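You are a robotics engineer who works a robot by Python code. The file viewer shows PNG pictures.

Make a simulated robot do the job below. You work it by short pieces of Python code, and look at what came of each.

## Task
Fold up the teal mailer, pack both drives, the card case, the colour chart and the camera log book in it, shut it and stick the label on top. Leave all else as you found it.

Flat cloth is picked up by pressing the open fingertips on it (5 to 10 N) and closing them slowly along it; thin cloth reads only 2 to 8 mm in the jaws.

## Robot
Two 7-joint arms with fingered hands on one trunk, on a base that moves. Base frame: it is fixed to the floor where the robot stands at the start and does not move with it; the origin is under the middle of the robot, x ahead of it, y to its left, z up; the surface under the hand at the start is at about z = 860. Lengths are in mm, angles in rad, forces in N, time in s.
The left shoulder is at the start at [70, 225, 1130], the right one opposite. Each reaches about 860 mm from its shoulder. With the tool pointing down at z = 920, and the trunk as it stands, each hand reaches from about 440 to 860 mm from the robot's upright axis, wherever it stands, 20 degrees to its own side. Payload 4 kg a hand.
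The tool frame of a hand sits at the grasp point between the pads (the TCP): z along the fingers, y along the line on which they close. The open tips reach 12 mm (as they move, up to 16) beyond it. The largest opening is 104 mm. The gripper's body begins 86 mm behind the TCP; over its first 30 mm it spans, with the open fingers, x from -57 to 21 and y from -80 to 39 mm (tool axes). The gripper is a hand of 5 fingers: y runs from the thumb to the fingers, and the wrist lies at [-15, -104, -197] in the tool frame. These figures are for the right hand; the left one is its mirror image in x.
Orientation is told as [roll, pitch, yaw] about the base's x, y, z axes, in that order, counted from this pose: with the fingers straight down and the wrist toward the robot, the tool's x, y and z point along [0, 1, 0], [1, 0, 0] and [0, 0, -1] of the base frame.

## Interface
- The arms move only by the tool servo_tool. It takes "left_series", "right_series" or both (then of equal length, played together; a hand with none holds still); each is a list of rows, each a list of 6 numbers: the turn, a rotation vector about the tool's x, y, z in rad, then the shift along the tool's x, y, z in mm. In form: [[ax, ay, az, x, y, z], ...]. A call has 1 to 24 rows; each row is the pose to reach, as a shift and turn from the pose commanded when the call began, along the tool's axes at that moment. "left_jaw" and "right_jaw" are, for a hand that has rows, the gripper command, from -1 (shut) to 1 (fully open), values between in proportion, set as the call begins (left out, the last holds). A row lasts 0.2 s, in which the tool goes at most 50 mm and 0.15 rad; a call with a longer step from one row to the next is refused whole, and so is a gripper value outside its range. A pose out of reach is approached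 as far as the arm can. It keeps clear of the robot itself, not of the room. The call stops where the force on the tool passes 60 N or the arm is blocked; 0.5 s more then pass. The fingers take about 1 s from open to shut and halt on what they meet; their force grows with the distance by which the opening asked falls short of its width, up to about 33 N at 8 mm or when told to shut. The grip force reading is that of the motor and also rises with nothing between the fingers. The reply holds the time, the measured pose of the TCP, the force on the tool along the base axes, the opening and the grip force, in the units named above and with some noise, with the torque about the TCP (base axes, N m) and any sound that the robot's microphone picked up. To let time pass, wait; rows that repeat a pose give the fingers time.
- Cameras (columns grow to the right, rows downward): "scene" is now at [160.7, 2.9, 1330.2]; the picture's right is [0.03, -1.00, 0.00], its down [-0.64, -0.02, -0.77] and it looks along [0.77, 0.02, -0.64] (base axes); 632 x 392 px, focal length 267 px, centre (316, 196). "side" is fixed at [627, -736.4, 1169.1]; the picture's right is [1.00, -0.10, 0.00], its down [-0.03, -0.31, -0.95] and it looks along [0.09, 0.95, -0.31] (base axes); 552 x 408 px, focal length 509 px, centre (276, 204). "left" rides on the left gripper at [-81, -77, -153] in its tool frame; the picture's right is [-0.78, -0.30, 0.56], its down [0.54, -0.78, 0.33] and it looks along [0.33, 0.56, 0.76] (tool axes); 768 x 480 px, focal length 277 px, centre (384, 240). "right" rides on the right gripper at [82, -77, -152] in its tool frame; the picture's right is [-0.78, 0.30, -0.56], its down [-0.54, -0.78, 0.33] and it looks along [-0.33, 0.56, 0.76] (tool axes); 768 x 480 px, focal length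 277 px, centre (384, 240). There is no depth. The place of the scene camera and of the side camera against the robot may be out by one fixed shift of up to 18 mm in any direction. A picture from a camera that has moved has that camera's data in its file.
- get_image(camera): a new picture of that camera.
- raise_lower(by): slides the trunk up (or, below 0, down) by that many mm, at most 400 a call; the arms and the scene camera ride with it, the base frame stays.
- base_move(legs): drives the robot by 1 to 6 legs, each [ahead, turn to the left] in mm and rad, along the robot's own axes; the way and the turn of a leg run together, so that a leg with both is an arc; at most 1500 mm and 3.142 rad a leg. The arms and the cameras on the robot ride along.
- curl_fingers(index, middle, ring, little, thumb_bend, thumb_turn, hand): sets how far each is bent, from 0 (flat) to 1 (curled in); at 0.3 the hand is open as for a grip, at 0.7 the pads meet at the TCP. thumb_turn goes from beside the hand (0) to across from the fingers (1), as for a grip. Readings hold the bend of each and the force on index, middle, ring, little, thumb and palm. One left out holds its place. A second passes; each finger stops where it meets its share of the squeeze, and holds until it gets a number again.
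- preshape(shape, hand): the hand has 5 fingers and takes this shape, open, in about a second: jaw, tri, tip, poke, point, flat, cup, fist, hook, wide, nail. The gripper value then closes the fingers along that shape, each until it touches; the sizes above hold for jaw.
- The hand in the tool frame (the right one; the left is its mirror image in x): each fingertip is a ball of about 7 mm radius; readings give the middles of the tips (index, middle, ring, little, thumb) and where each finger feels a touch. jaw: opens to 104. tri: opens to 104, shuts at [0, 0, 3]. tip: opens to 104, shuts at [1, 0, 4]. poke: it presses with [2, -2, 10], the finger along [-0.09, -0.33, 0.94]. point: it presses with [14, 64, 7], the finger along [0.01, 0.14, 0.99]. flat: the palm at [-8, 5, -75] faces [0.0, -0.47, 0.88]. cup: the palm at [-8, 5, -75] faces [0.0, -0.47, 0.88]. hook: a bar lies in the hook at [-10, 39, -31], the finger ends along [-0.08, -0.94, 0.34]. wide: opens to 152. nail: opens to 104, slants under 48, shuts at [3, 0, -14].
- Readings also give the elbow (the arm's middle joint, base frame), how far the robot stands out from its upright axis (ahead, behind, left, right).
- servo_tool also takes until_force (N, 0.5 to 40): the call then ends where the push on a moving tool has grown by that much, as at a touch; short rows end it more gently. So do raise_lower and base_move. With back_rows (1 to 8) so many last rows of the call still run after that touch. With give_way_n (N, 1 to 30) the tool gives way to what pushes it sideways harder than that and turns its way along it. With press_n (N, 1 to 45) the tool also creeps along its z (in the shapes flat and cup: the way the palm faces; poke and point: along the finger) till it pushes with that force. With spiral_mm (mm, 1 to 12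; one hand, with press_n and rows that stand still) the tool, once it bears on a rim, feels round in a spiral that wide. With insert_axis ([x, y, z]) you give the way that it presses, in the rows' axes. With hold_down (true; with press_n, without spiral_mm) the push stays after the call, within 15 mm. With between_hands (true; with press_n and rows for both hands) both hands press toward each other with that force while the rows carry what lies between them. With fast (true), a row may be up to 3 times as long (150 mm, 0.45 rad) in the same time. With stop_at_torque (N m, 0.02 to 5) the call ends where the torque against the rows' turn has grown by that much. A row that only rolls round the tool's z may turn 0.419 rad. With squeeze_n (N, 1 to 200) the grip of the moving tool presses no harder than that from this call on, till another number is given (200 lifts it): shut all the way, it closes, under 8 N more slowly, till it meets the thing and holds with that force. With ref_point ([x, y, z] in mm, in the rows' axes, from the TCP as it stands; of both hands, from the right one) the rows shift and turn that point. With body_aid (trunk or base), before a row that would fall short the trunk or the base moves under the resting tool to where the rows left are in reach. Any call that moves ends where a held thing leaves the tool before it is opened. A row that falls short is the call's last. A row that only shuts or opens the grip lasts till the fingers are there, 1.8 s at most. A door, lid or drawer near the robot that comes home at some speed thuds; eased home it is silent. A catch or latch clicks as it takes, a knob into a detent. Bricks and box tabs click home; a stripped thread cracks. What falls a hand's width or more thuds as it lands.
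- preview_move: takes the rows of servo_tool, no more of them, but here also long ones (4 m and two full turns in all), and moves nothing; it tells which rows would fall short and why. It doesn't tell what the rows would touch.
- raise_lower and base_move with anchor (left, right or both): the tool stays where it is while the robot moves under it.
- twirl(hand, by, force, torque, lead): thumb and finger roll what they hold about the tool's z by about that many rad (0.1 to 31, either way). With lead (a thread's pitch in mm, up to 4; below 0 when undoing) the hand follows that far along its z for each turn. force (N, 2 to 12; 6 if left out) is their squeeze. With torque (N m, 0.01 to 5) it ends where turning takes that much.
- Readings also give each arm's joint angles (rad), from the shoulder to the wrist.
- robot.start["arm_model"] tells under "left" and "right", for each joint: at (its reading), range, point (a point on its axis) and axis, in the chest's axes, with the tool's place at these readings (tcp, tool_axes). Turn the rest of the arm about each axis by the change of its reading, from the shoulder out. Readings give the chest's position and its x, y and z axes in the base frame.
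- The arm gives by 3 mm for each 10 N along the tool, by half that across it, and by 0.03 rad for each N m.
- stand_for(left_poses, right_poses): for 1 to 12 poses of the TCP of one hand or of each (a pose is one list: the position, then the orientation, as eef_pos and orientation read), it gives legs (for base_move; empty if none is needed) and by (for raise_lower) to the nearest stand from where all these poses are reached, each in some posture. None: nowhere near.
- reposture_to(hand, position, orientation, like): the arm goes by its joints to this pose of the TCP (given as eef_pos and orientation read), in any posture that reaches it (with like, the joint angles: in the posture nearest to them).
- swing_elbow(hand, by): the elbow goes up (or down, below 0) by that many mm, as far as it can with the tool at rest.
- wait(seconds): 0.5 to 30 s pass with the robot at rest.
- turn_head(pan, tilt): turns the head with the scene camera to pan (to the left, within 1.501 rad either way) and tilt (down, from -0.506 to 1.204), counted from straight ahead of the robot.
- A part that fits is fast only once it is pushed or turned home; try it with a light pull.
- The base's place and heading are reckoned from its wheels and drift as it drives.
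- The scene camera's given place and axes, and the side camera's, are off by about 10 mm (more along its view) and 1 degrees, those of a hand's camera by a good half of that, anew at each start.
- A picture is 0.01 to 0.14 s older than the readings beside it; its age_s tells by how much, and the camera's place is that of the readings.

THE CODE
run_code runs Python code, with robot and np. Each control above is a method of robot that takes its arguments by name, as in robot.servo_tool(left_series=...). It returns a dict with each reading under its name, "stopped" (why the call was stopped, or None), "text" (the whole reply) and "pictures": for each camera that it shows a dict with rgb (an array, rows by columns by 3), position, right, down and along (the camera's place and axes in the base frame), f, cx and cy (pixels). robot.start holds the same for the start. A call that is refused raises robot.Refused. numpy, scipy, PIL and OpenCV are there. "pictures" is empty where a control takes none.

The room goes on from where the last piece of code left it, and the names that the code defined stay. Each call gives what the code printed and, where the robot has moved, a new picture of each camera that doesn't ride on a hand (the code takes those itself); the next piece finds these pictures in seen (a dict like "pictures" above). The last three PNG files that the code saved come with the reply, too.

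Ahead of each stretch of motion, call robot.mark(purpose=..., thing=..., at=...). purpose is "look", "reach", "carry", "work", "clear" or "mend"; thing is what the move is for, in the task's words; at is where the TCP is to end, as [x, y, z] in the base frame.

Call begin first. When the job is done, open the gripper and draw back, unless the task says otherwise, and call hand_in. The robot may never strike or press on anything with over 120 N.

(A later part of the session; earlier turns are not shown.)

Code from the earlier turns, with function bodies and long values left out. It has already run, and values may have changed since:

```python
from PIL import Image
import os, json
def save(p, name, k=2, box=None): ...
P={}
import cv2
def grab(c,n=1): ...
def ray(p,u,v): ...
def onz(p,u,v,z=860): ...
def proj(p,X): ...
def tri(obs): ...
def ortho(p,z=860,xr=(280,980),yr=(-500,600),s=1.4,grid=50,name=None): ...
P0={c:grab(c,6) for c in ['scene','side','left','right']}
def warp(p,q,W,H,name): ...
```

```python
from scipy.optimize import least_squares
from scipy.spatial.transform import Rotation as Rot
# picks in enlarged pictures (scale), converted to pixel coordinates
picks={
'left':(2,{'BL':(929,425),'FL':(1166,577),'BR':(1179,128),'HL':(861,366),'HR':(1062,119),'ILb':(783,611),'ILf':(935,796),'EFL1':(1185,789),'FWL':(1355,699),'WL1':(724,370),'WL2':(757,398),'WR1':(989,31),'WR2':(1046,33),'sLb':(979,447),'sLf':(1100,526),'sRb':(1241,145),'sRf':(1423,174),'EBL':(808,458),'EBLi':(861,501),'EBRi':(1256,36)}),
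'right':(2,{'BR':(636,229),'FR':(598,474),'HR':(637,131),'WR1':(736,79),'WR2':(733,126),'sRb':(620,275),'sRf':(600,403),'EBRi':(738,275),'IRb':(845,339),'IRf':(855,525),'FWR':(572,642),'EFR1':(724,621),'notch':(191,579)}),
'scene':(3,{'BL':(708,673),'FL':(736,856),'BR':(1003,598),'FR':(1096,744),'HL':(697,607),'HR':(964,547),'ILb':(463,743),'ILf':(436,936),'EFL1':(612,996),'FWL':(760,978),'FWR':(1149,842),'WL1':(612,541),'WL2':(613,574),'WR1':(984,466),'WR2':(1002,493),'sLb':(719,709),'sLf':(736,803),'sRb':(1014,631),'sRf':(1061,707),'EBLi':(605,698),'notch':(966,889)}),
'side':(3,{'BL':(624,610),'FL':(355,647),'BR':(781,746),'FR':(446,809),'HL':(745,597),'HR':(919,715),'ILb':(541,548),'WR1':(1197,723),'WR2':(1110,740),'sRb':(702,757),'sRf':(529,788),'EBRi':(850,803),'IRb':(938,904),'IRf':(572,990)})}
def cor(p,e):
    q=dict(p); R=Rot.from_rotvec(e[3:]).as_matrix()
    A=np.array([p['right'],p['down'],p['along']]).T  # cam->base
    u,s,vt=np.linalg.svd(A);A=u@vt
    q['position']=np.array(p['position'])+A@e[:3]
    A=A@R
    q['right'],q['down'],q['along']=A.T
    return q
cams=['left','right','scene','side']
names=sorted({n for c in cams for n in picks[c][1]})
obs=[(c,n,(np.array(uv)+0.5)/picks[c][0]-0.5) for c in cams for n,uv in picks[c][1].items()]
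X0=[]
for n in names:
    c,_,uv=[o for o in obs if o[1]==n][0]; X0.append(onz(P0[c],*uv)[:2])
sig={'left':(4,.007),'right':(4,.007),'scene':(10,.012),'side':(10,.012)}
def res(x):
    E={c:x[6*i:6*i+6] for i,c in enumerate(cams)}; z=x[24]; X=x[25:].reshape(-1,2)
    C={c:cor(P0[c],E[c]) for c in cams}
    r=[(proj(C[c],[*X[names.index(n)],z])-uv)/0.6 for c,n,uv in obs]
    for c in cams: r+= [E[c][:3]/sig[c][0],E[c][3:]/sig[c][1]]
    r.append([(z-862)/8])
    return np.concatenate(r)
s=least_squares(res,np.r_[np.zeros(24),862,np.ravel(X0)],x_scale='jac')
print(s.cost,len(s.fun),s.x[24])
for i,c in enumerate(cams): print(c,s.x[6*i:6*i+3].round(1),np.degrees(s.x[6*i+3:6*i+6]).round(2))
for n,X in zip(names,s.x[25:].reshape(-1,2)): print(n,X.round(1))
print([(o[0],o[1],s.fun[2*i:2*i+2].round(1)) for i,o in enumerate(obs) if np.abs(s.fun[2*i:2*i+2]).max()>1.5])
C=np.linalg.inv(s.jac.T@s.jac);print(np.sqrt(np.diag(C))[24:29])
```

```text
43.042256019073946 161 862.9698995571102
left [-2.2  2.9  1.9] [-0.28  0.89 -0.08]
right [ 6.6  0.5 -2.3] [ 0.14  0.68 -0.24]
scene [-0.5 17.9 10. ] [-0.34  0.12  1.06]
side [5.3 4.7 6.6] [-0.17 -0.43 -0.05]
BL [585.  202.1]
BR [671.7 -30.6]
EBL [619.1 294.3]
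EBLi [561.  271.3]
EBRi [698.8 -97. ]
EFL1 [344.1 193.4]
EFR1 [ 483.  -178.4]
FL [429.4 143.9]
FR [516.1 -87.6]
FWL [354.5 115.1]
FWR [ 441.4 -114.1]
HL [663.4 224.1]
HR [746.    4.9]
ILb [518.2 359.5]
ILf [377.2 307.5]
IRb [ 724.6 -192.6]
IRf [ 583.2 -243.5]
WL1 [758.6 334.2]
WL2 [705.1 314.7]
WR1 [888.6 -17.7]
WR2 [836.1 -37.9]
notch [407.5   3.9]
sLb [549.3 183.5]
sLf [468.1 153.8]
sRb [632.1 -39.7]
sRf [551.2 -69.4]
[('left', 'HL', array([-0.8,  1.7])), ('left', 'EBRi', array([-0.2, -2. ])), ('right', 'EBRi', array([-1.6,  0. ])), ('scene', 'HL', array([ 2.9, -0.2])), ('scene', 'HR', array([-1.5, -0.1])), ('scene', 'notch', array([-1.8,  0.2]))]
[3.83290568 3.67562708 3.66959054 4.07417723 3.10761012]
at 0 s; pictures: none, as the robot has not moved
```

```python
E={c:s.x[6*i:6*i+6].copy() for i,c in enumerate(cams)}
R0=np.array([[0,1,0],[1,0,0],[0,0,-1.]]).T
def rpy2R(o): return Rot.from_euler('xyz',o).as_matrix()@R0
def R2rpy(R): return Rot.from_matrix(R@R0.T).as_euler('xyz')
def tips(r,h): return np.array(r[h+'_eef_pos'])+np.array(r[h+'_fingertips'])@rpy2R(r[h+'_orientation']).T
def overlay(p,pts=(),lines=(),k=3,box=None,name=None,rad=None):
    if box is None: box=(0,0,p['rgb'].shape[1],p['rgb'].shape[0])
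    box=[int(b) for b in box]
    im=np.array(Image.fromarray(p['rgb']).crop(box).resize((int((box[2]-box[0])*k),int((box[3]-box[1])*k)),Image.LANCZOS))
    f=lambda X:tuple(int(round(a)) for a in (proj(p,X)+0.5-np.array(box[:2]))*k-0.5)
    for X in pts:
        d=(np.array(X)-p['position'])@p['along']
        if d>10: cv2.circle(im,f(X),int(rad*p['f']/d*k) if rad else 3,(255,0,0),1)
    for L in lines:
        for a,b in zip(L[:-1],L[1:]):
            if min((np.array(a)-p['position'])@p['along'],(np.array(b)-p['position'])@p['along'])>10: cv2.line(im,f(a),f(b),(255,255,0),1)
    if name: Image.fromarray(im).save(name)
    return im
T=np.r_[tips(robot.start,'left'),tips(robot.start,'right')]
C0={c:cor(P0[c],E[c]) for c in cams}
a=overlay(C0['left'],T,k=4,box=(260,170,460,420),rad=7);b=overlay(C0['right'],T,k=4,box=(300,170,500,420),rad=7)
Image.fromarray(np.hstack([a,b])).save('a.png')
overlay(C0['side'],T,k=6,box=(0,40,220,260),rad=7,name='b.png')
overlay(C0['scene'],T,k=5,box=(80,130,440,300),rad=7,name='c.png')
```

```text
at 0 s; pictures: a.png, b.png, c.png
```

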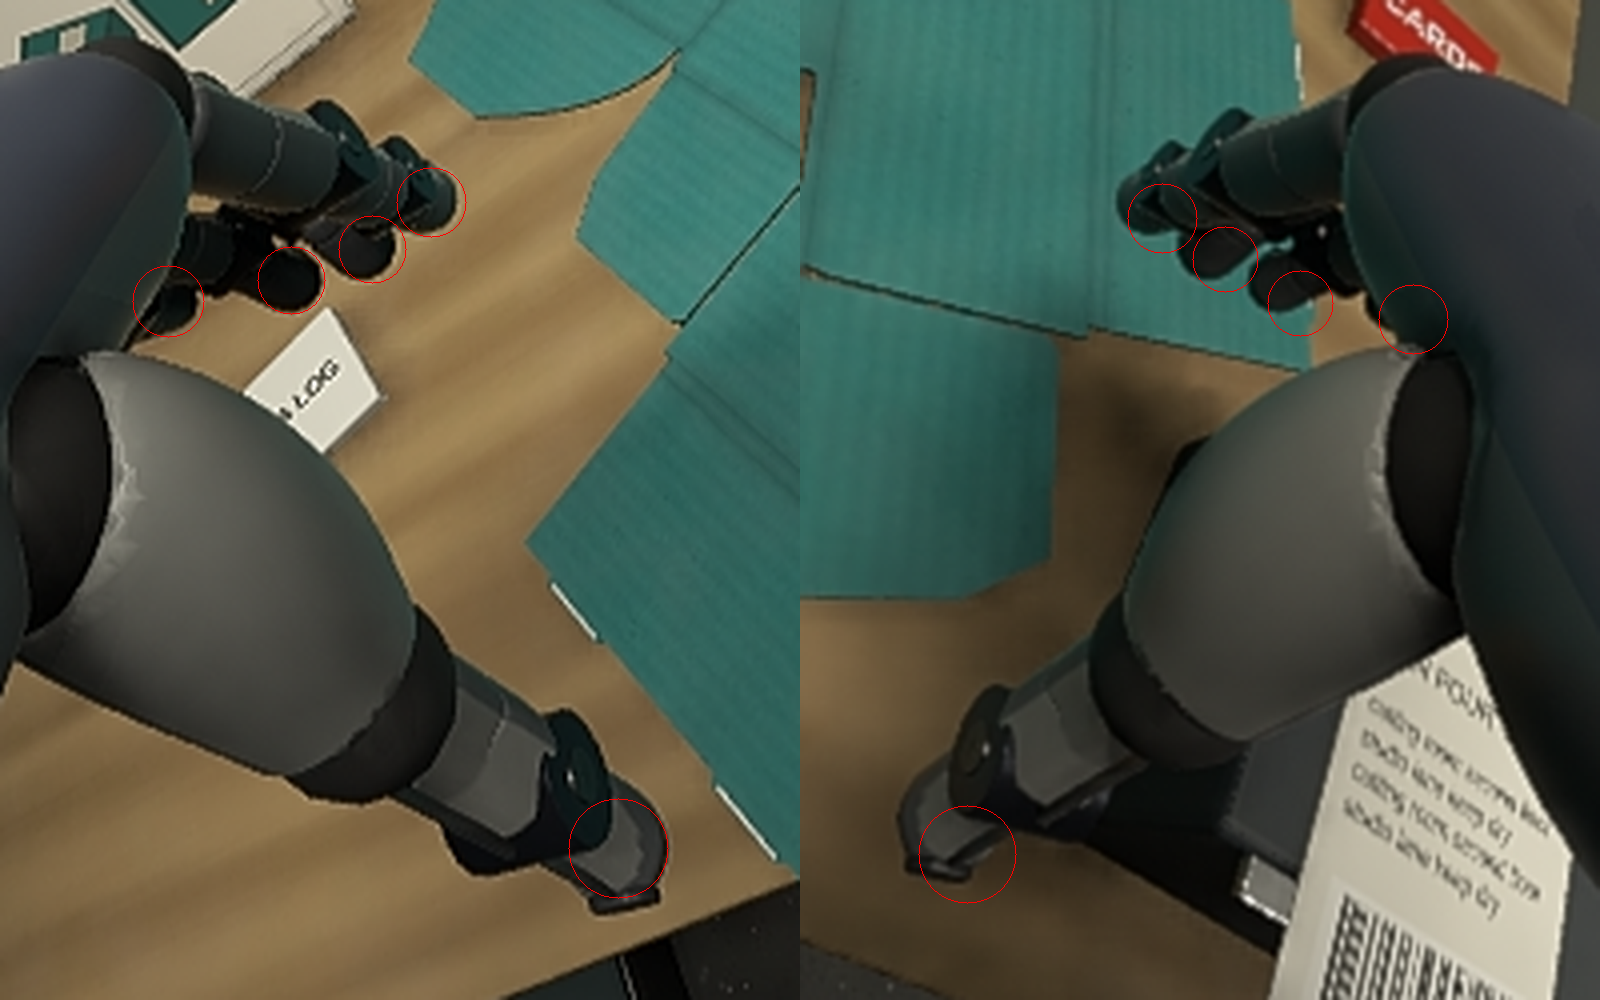

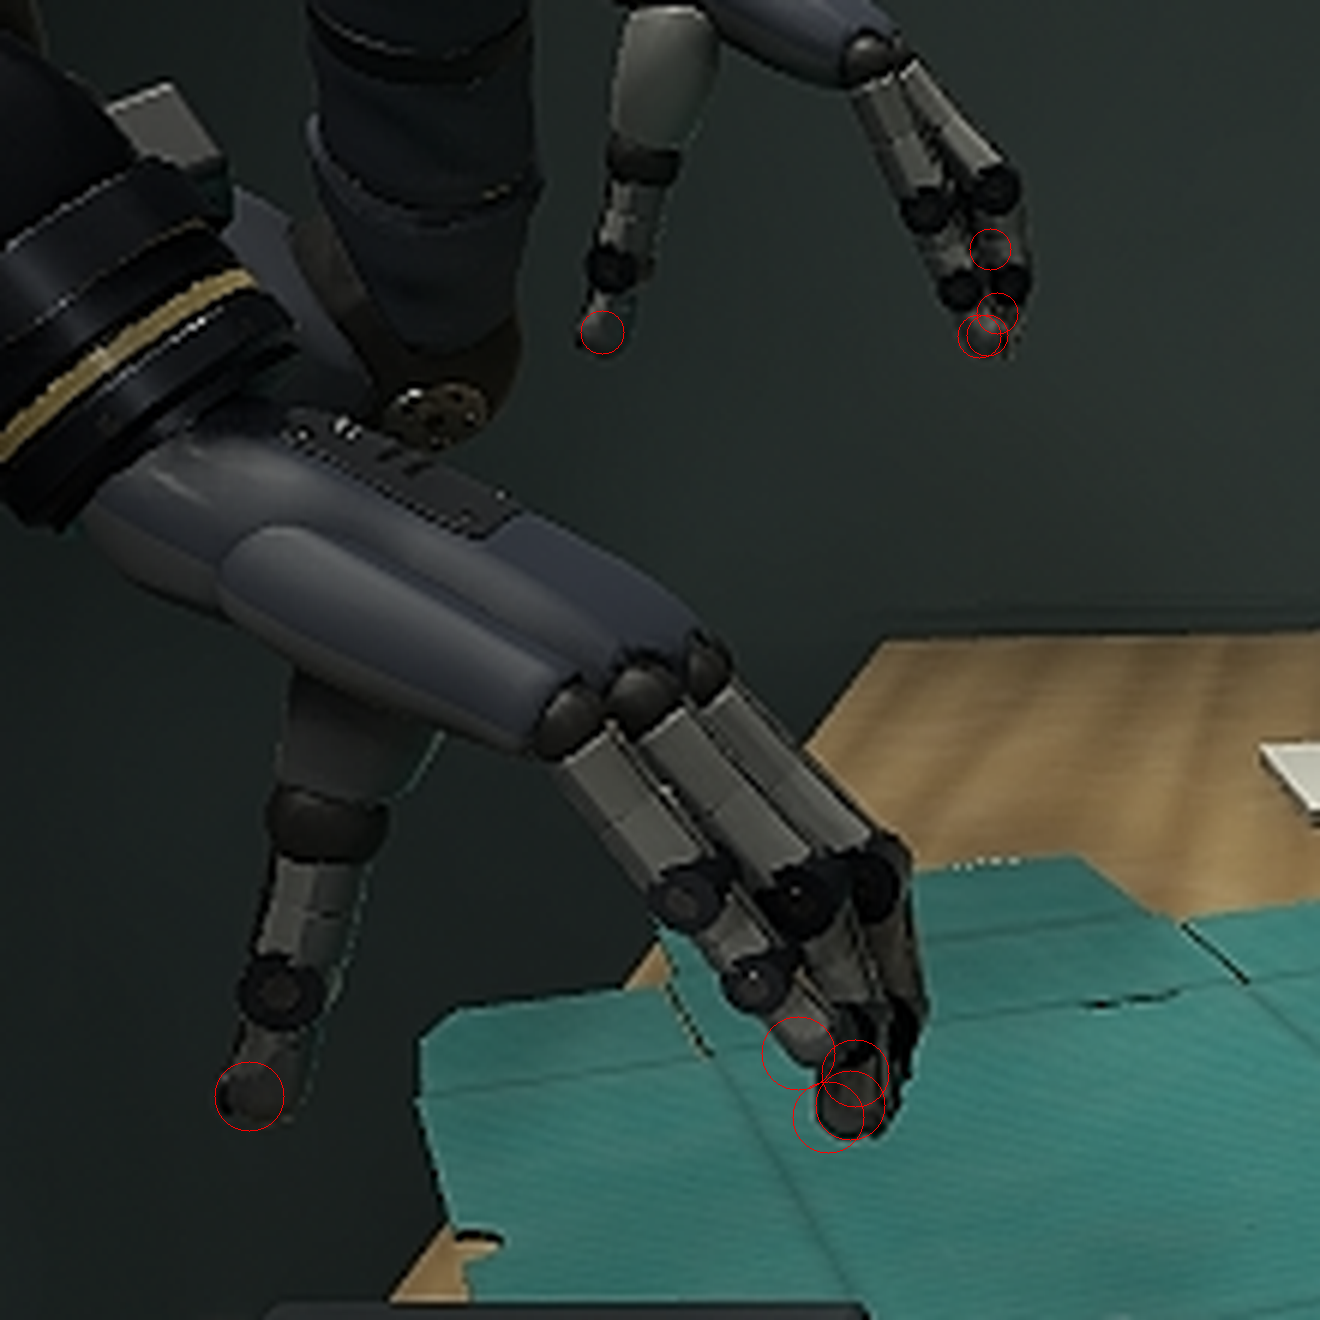

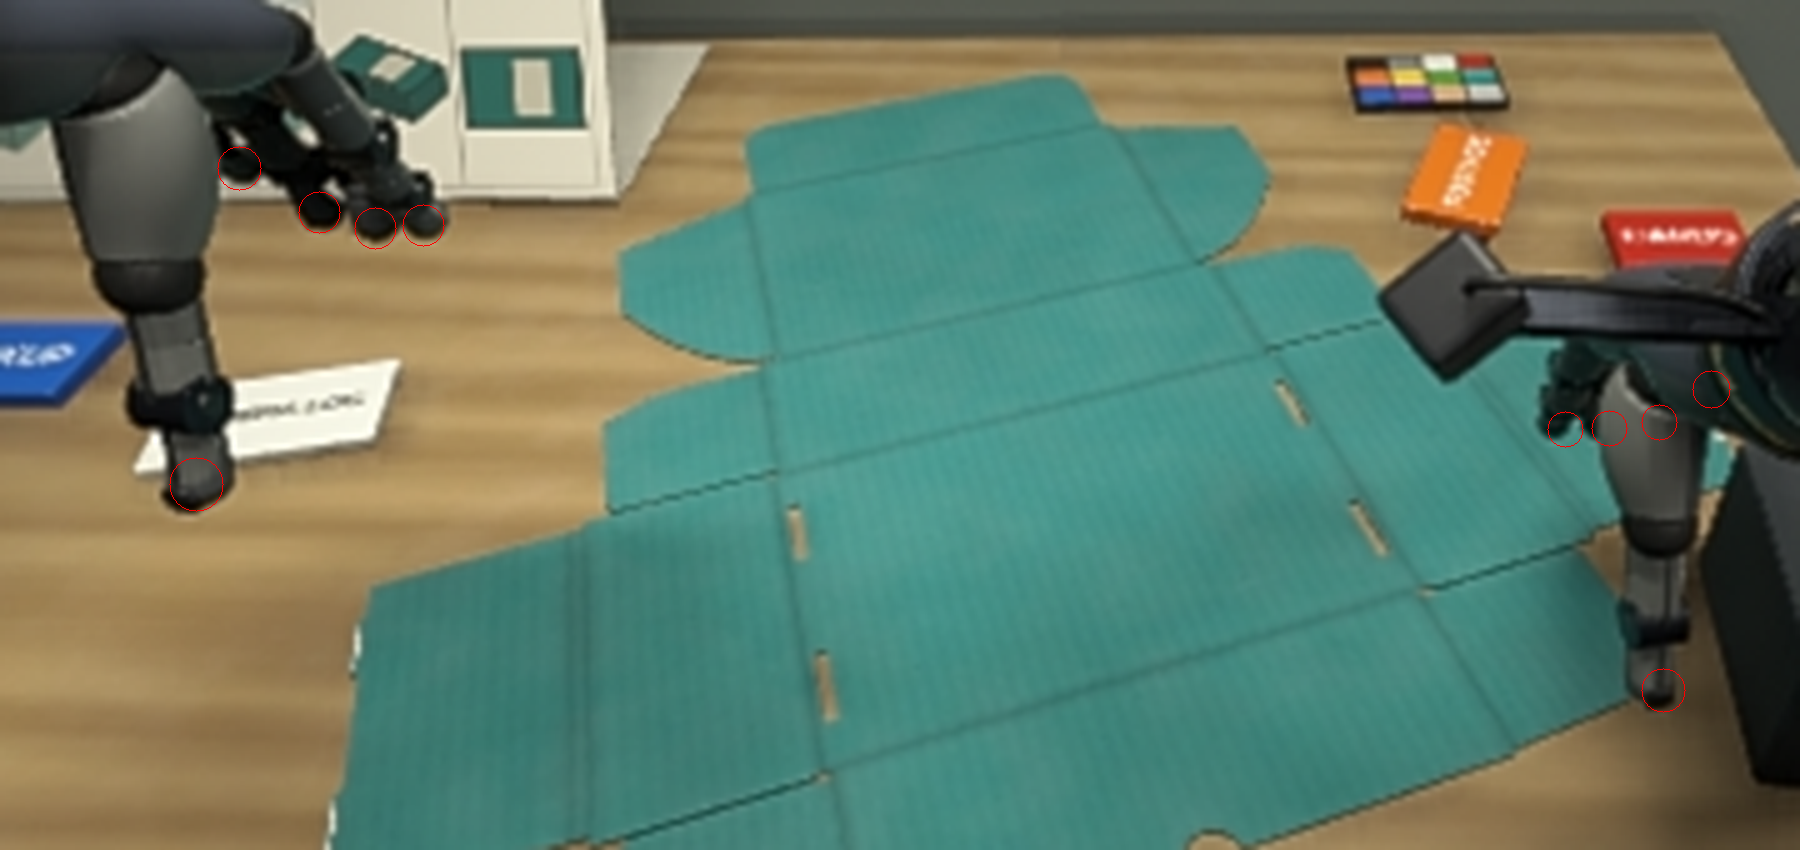

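```python
rs=[robot.get_image(camera='left') for i in range(12)]
print(rs[0].keys())
Tm={h:np.mean([tips(r,h) for r in rs],0) for h in ['left','right']} if 'left_eef_pos' in rs[0] else {h:tips(robot.start,h) for h in ['left','right']}
def unc(uv,box,k): return (np.array(uv)+0.5)/k-0.5+np.array(box)
tobs=[('left',Tm['left'][i],unc(uv,(260,170),4)) for i,uv in [(0,(428,202)),(1,(367,249)),(2,(291,282)),(3,(167,303)),(4,(620,850))]]
tobs+=[('right',Tm['right'][i],unc(uv,(300,170),4)) for i,uv in [(0,(348,206)),(1,(411,247)),(2,(480,281)),(4,(145,832))]]
tobs+=[('side',Tm[h][i],unc(uv,(0,40),6)) for h,i,uv in [('right',4,(262,1085)),('right',3,(805,1035)),('right',2,(850,1103)),('left',4,(605,330)),('left',1,(990,332))]]
tobs+=[('scene',Tm[h][i],unc(uv,(80,130),5)) for h,i,uv in [('left',4,(196,482)),('left',0,(423,217)),('left',1,(375,219)),('left',2,(320,208)),('left',3,(240,161)),('right',4,(1658,688)),('right',0,(1555,415))]]
sig={'left':(4,.008),'right':(4,.008),'scene':(12,.012),'side':(12,.012)}
def res2(x):
    C={c:cor(P0[c],x[6*i:6*i+6]) for i,c in enumerate(cams)}
    return np.concatenate([res(x)]+[(proj(C[c],X)-uv)/1.2 for c,X,uv in tobs])
s=least_squares(res2,s.x,x_scale='jac')
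print(s.cost,len(s.fun),s.x[24]); print(s.fun[-2*len(tobs):].reshape(-1,2).round(1).tolist())
for i,c in enumerate(cams): print(c,s.x[6*i:6*i+3].round(1),np.degrees(s.x[6*i+3:6*i+6]).round(2))
XP=dict(zip(names,s.x[25:].reshape(-1,2)))
print(np.sqrt(np.diag(np.linalg.inv(s.jac.T@s.jac)))[24:29])
E={c:s.x[6*i:6*i+6].copy() for i,c in enumerate(cams)}
C0={c:cor(P0[c],E[c]) for c in cams}
ctr=np.mean([XP[n] for n in ['BL','BR','FL','FR']],0)
vv=XP['ILb']-XP['IRb']+XP['ILf']-XP['IRf']; th=np.arctan2(-vv[0],vv[1]); print(ctr,np.degrees(th))
def Rz(a): return Rot.from_euler('z',a).as_matrix()
for n in names: print(n,((XP[n]-ctr)@Rz(th)[:2,:2]).round(1))
def orthoB(p,c,th,z,ur=(-200,440),vr=(-320,320),s=2,grid=20,name=None):
    us=ur[1]-np.arange(int((ur[1]-ur[0])*s))/s; vs=vr[1]-np.arange(int((vr[1]-vr[0])*s))/s
    V,U=np.meshgrid(vs,us); W=np.stack([U,V,np.zeros_like(U)],-1)@Rz(th).T+[c[0],c[1],z]
    uv=proj(p,W).astype(np.float32)
    im=cv2.remap(p['rgb'],uv[...,0],uv[...,1],cv2.INTER_CUBIC)
    im[((W-p['position'])@p['along'])<0]=0
    if grid:
        ov=im.copy()
        for x in np.arange(np.ceil(ur[0]/grid)*grid,ur[1],grid):
            r=int(round((ur[1]-x)*s)); cv2.line(ov,(0,r),(im.shape[1],r),(255,255,255),1)
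            for I in (im,ov): cv2.putText(I,str(int(x)),(2,r-2),0,0.4,(255,255,0),1)
        for y in np.arange(np.ceil(vr[0]/grid)*grid,vr[1],grid):
            cc=int(round((vr[1]-y)*s)); cv2.line(ov,(cc,0),(cc,im.shape[0]),(255,255,255),1)
            for I in (im,ov): cv2.putText(I,str(int(y)),(cc+2,12),0,0.35,(255,255,0),1)
        im=cv2.addWeighted(im,0.85,ov,0.15,0)
    if name: Image.fromarray(im).save(name)
    return im
zt=s.x[24]
orthoB(C0['left'],ctr,th,zt,name='a.png',s=2.3);orthoB(C0['right'],ctr,th,zt,name='b.png',s=3.5,ur=(-180,280),vr=(-320,60))
```

```text
dict_keys(['stopped', 'text', 'taken', 'pictures'])
52.473580693947895 203 861.5114689953325
[[0.2, 0.3], [0.6, 0.2], [-0.5, -0.2], [-0.3, -0.0], [-0.3, -0.6], [-0.0, -0.7], [0.1, -0.5], [1.2, 1.5], [0.4, -0.4], [0.0, -0.3], [0.5, 0.5], [-1.8, -0.0], [0.2, -0.1], [-0.1, 0.1], [0.0, -0.6], [-0.3, 0.8], [-0.2, 0.9], [-0.5, 0.2], [-0.4, 0.6], [-0.8, -0.8], [0.3, 1.8]]
left [-3.2  2.8  1.4] [-0.26  1.29  0.01]
right [ 9.9  2.6 -3.1] [-0.11  0.55 -0.25]
scene [-1.  18.9  6.7] [-0.35  0.42  1.03]
side [4.1 8.2 0.7] [-0.08 -0.33 -0.04]
[0.91898568 1.23163088 0.91193415 1.3478325  0.86354643]
[549.8871246   54.31068219] 20.347667420181065
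BL [ 83.4 124.9]
BR [  83.3 -125.2]
EBL [147.6 199.5]
EBLi [ 85.1 198.4]
EBRi [  85.3 -197.4]
EFL1 [-146.3  201.7]
EFR1 [-146.6 -198.9]
FL [-83.4 124.8]
FR [ -83.2 -124.5]
FWL [-164.2  124.2]
FWR [-163.2 -123.2]
HL [164.7 117.9]
HR [ 165.5 -117.7]
ILb [ 75.8 296.3]
ILf [-74.8 297.3]
IRb [  75.9 -296.4]
IRf [ -75.  -295.3]
WL1 [291.8 187.7]
WL2 [235.  188.3]
WR1 [ 291.4 -189. ]
WR2 [ 235.1 -189.6]
notch [-153.6    0.6]
sLb [ 43.3 119.9]
sLf [-43.5 120.6]
sRb [  42.8 -119.9]
sRf [ -43.8 -119.7]
at 0 s; pictures: a.png, b.png
```

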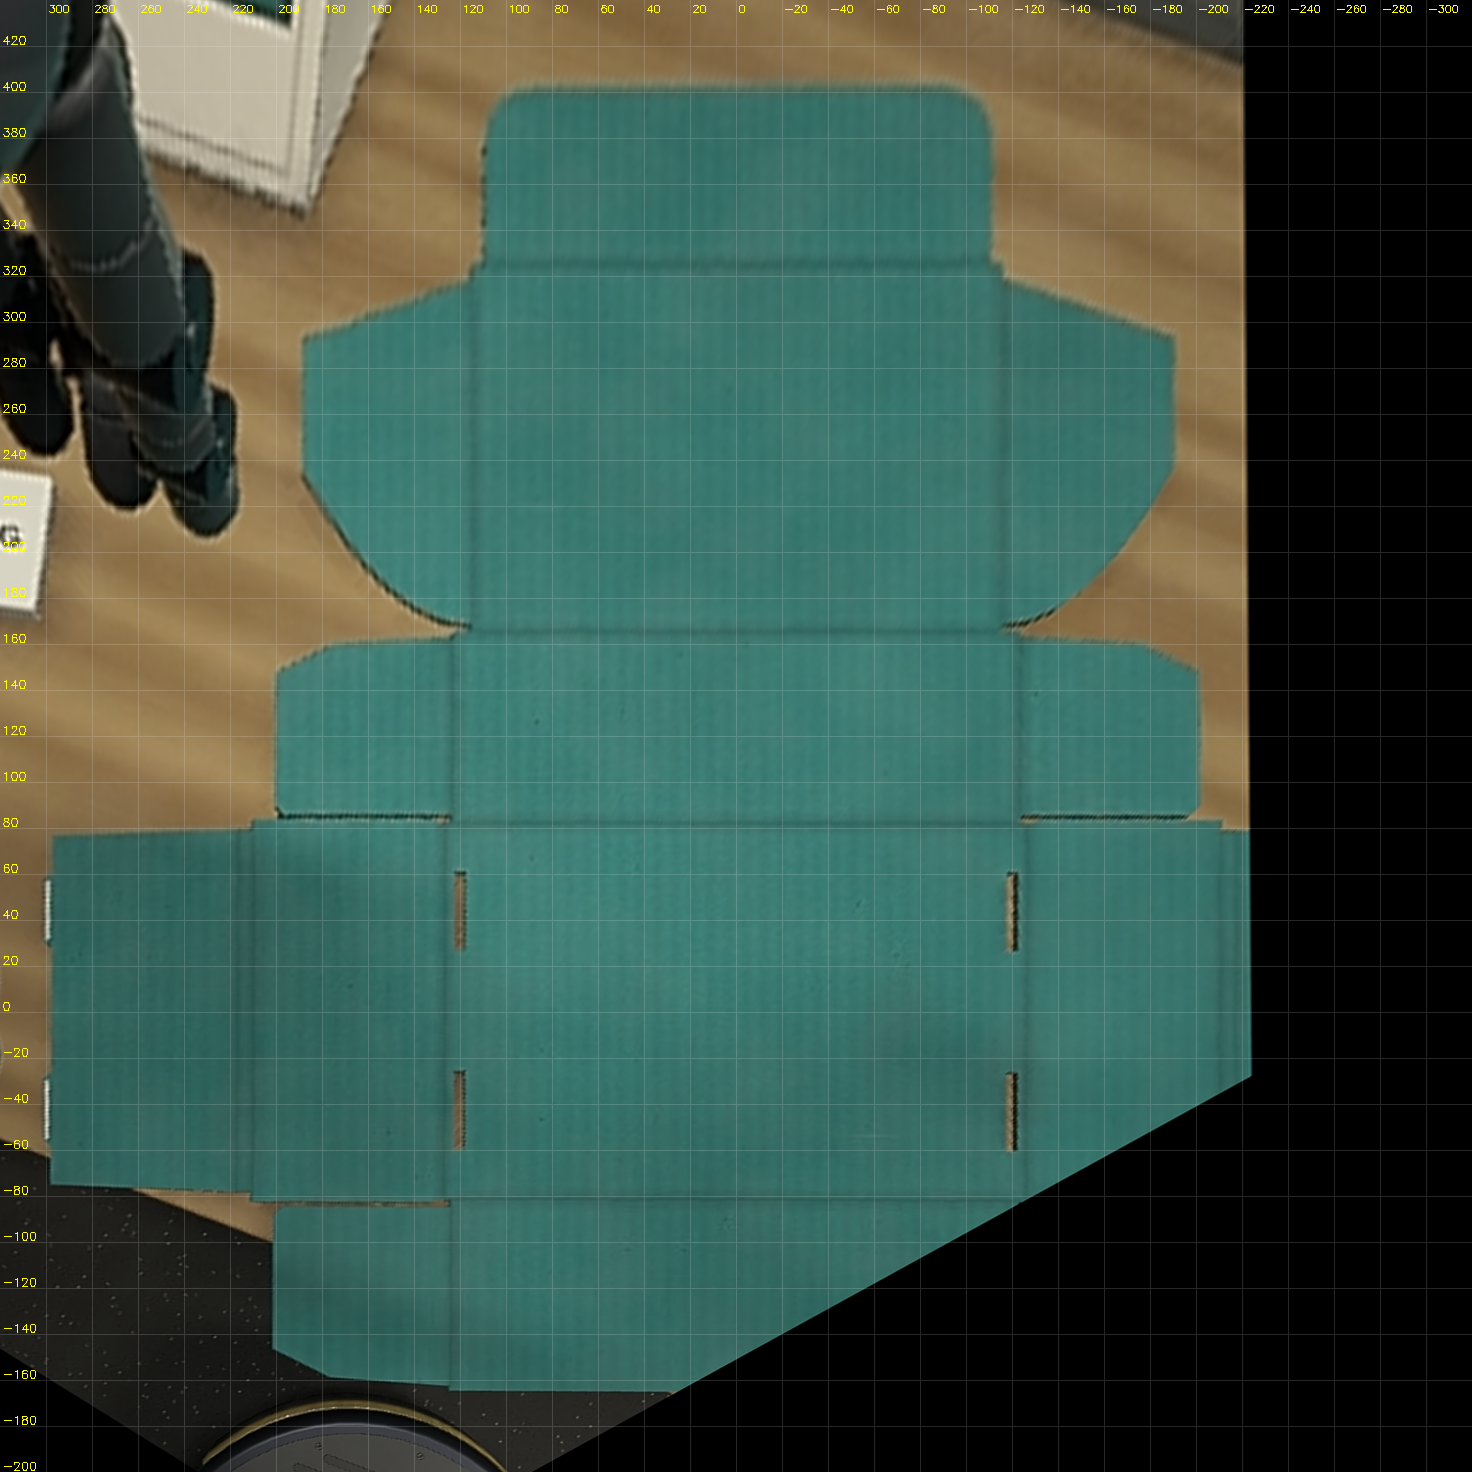

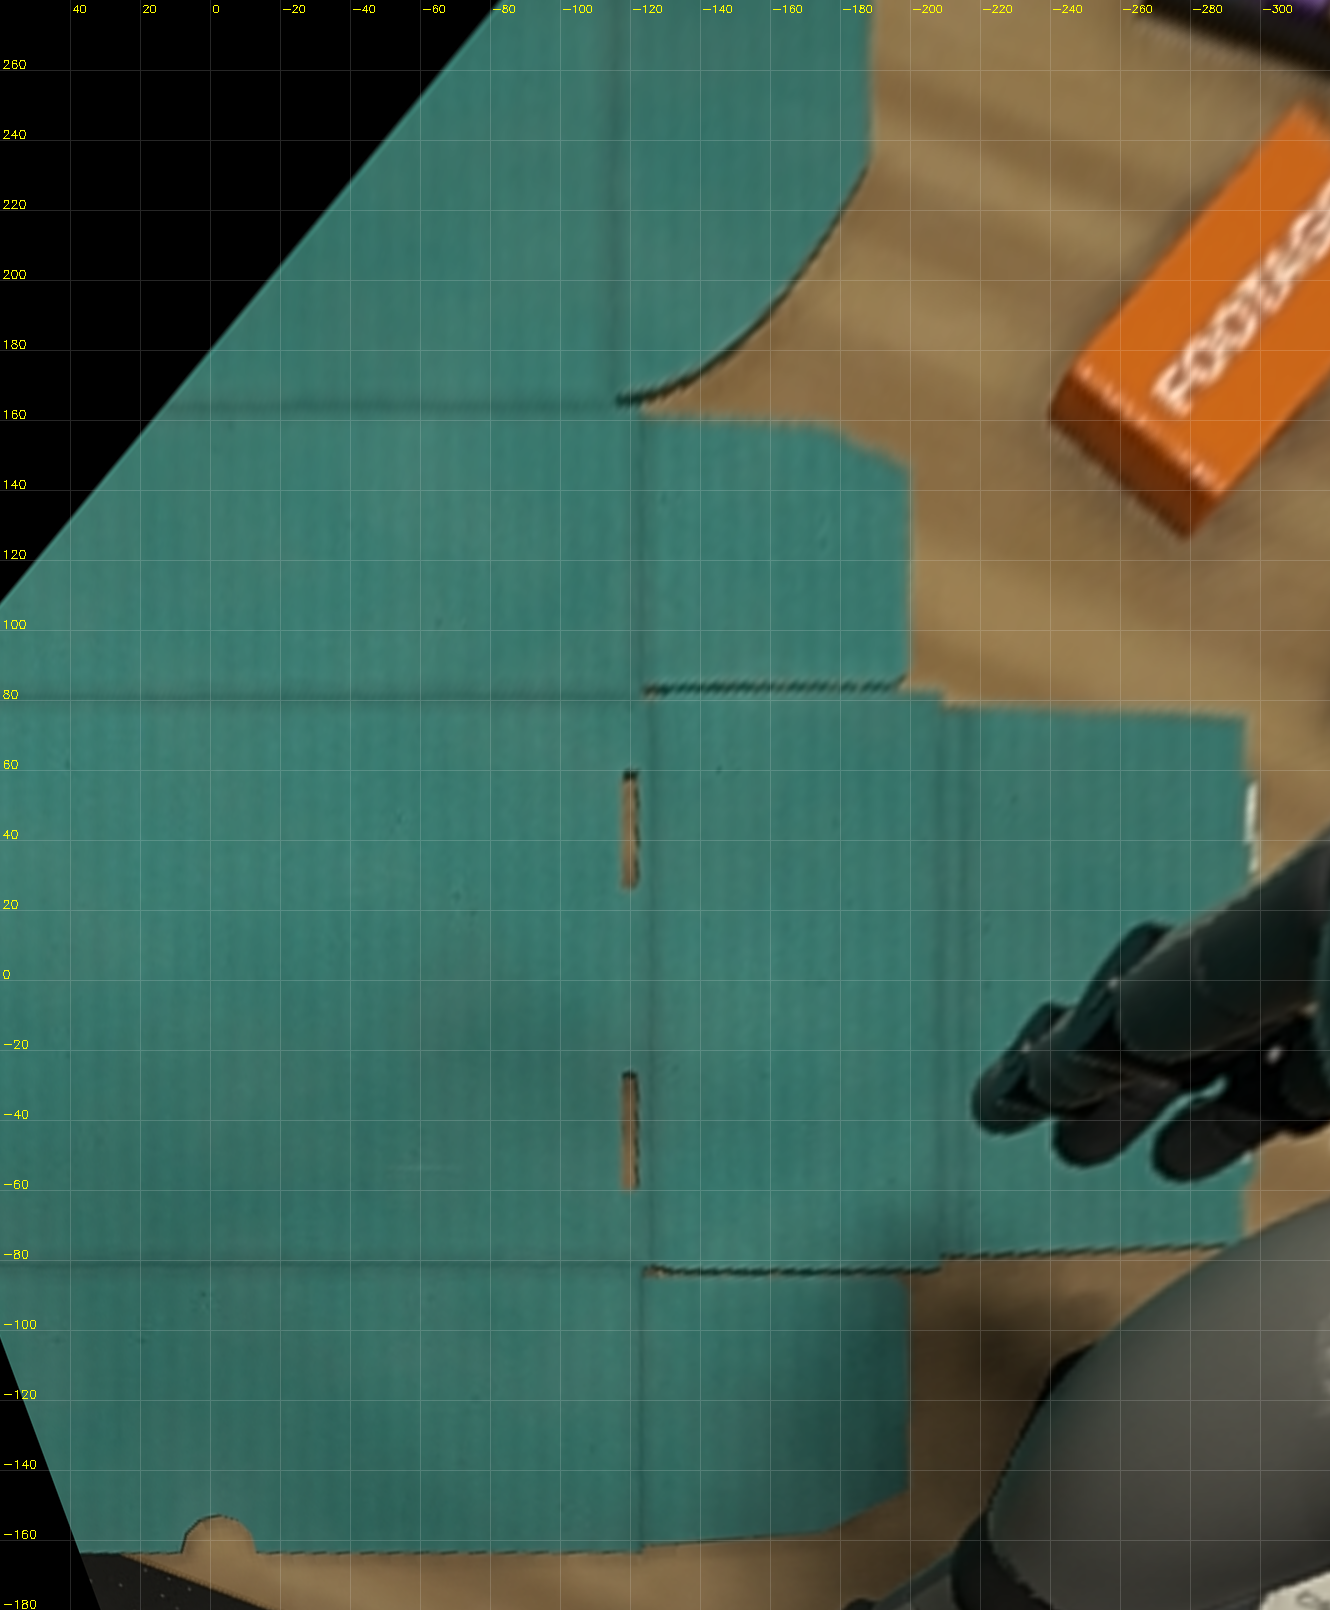

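```python
import time
ortho(C0['scene'],z=860,xr=(300,1080),yr=(-450,900),s=1.2,name='a.png')
ortho(C0['side'],z=860,xr=(300,1080),yr=(-450,900),s=1.2,name='b.png')
def t2(*a):
    o=[(C0[c],*((np.array(uv)+.5)/picks[c][0]-.5)) for c,uv in a]; X,e=tri(o); return X.round(1),np.round(e,1).tolist()
print('label far-left',t2(('scene',(1329,684)),('side',(343,789))))
print('label near-left',t2(('scene',(1386,847)),('right',(826,873))))
print('label near-right',t2(('scene',(1539,854)),('right',(961,949))))
print('footage',t2(('scene',(1106,465)),('side',(1261,812)),('right',(848,190))))
print('footage',t2(('scene',(1156,472)),('side',(1260,867)),('right',(885,236))))
print('footage',t2(('scene',(1083,512)),('side',(1046,789)),('right',(791,217))))
print('footage',t2(('scene',(1142,520)),('side',(1030,842)),('right',(834,269))))
print('cards',t2(('scene',(1204,517)),('side',(1103,914)),('right',(893,315))))
print('cards',t2(('scene',(1281,517)),('side',(1153,1027))))
print('chart',t2(('scene',(1047,423)),('side',(1420,766)),('right',(831,107))))
print('chart',t2(('scene',(1140,423)),('side',(1523,857)),('right',(902,178))))
print('chart',t2(('scene',(1052,452)),('side',(1283,771)),('right',(814,139))))
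print('chart',t2(('scene',(1147,451)),('side',(1377,867)),('right',(891,210))))
print('log',t2(('scene',(481,605)),('side',(727,517)),('left',(683,495))))
print('log',t2(('scene',(465,655)),('side',(657,524)),('left',(711,537))))
print('log',t2(('scene',(320,672)),('side',(629,491))))
print('backup',t2(('scene',(205,584)),('side',(752,447))))
print('backup',t2(('scene',(163,626)),('side',(690,447))))
print('backup',t2(('scene',(274,626)),('side',(690,470))))
```

```text
label far-left (array([ 504.7, -230.5,  935.4]), [[-0.0, -0.0], [-0.0, 0.0]])
label near-left (array([ 392.9, -223.4,  929.3]), [[0.2, -0.1], [-0.4, 0.0]])
label near-right (array([ 386.7, -298.8,  931. ]), [[-0.5, 0.6], [1.5, -0.3]])
footage (array([ 874.6, -148. ,  870.4]), [[-0.4, -0.0], [-0.3, 0.5], [0.7, 0.1]])
footage (array([ 857.3, -196.5,  871.6]), [[-0.4, 0.2], [0.6, -1.1], [0.3, 0.9]])
footage (array([ 786.6, -114.5,  870.1]), [[-0.2, 0.6], [-0.1, 0.4], [1.1, -1.2]])
footage (array([ 769.3, -165.4,  871.7]), [[-0.9, 1.0], [0.8, -1.1], [1.9, 0.7]])
cards (array([ 782.2, -228.6,  869.2]), [[-0.3, 0.0], [-0.6, 0.9], [0.7, -0.5]])
cards (array([ 781. , -302.1,  868.9]), [[0.1, 0.3], [0.4, -0.6]])
chart (array([971.7, -97.7, 866.5]), [[0.3, -0.0], [-0.1, 0.4], [-0.3, -0.8]])
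chart (array([ 968. , -197.3,  869.3]), [[-1.0, -0.4], [-0.3, 0.3], [1.0, 1.5]])
chart (array([904.5, -98.1, 867. ]), [[0.6, 0.4], [0.1, 0.2], [-0.4, -1.6]])
chart (array([ 906.7, -196.1,  868.1]), [[-0.5, -0.1], [0.2, -0.4], [0.4, 1.0]])
log (array([657.2, 408.6, 868. ]), [[-0.9, 0.2], [0.2, -0.2], [0.9, -0.7]])
log (array([603. , 395.8, 866. ]), [[-0.4, -0.7], [-0.0, 0.3], [0.7, 0.4]])
log (array([578.8, 494.3, 869.5]), [[-0.0, -0.0], [-0.0, 0.0]])
backup (array([686.7, 662.6, 868.6]), [[-0.1, -0.2], [-0.1, 0.2]])
backup (array([629.3, 653.8, 871.7]), [[-0.1, -0.2], [-0.1, 0.2]])
backup (array([629.1, 562.3, 871. ]), [[0.0, 0.0], [0.0, -0.0]])
at 0 s; pictures: a.png, b.png
```

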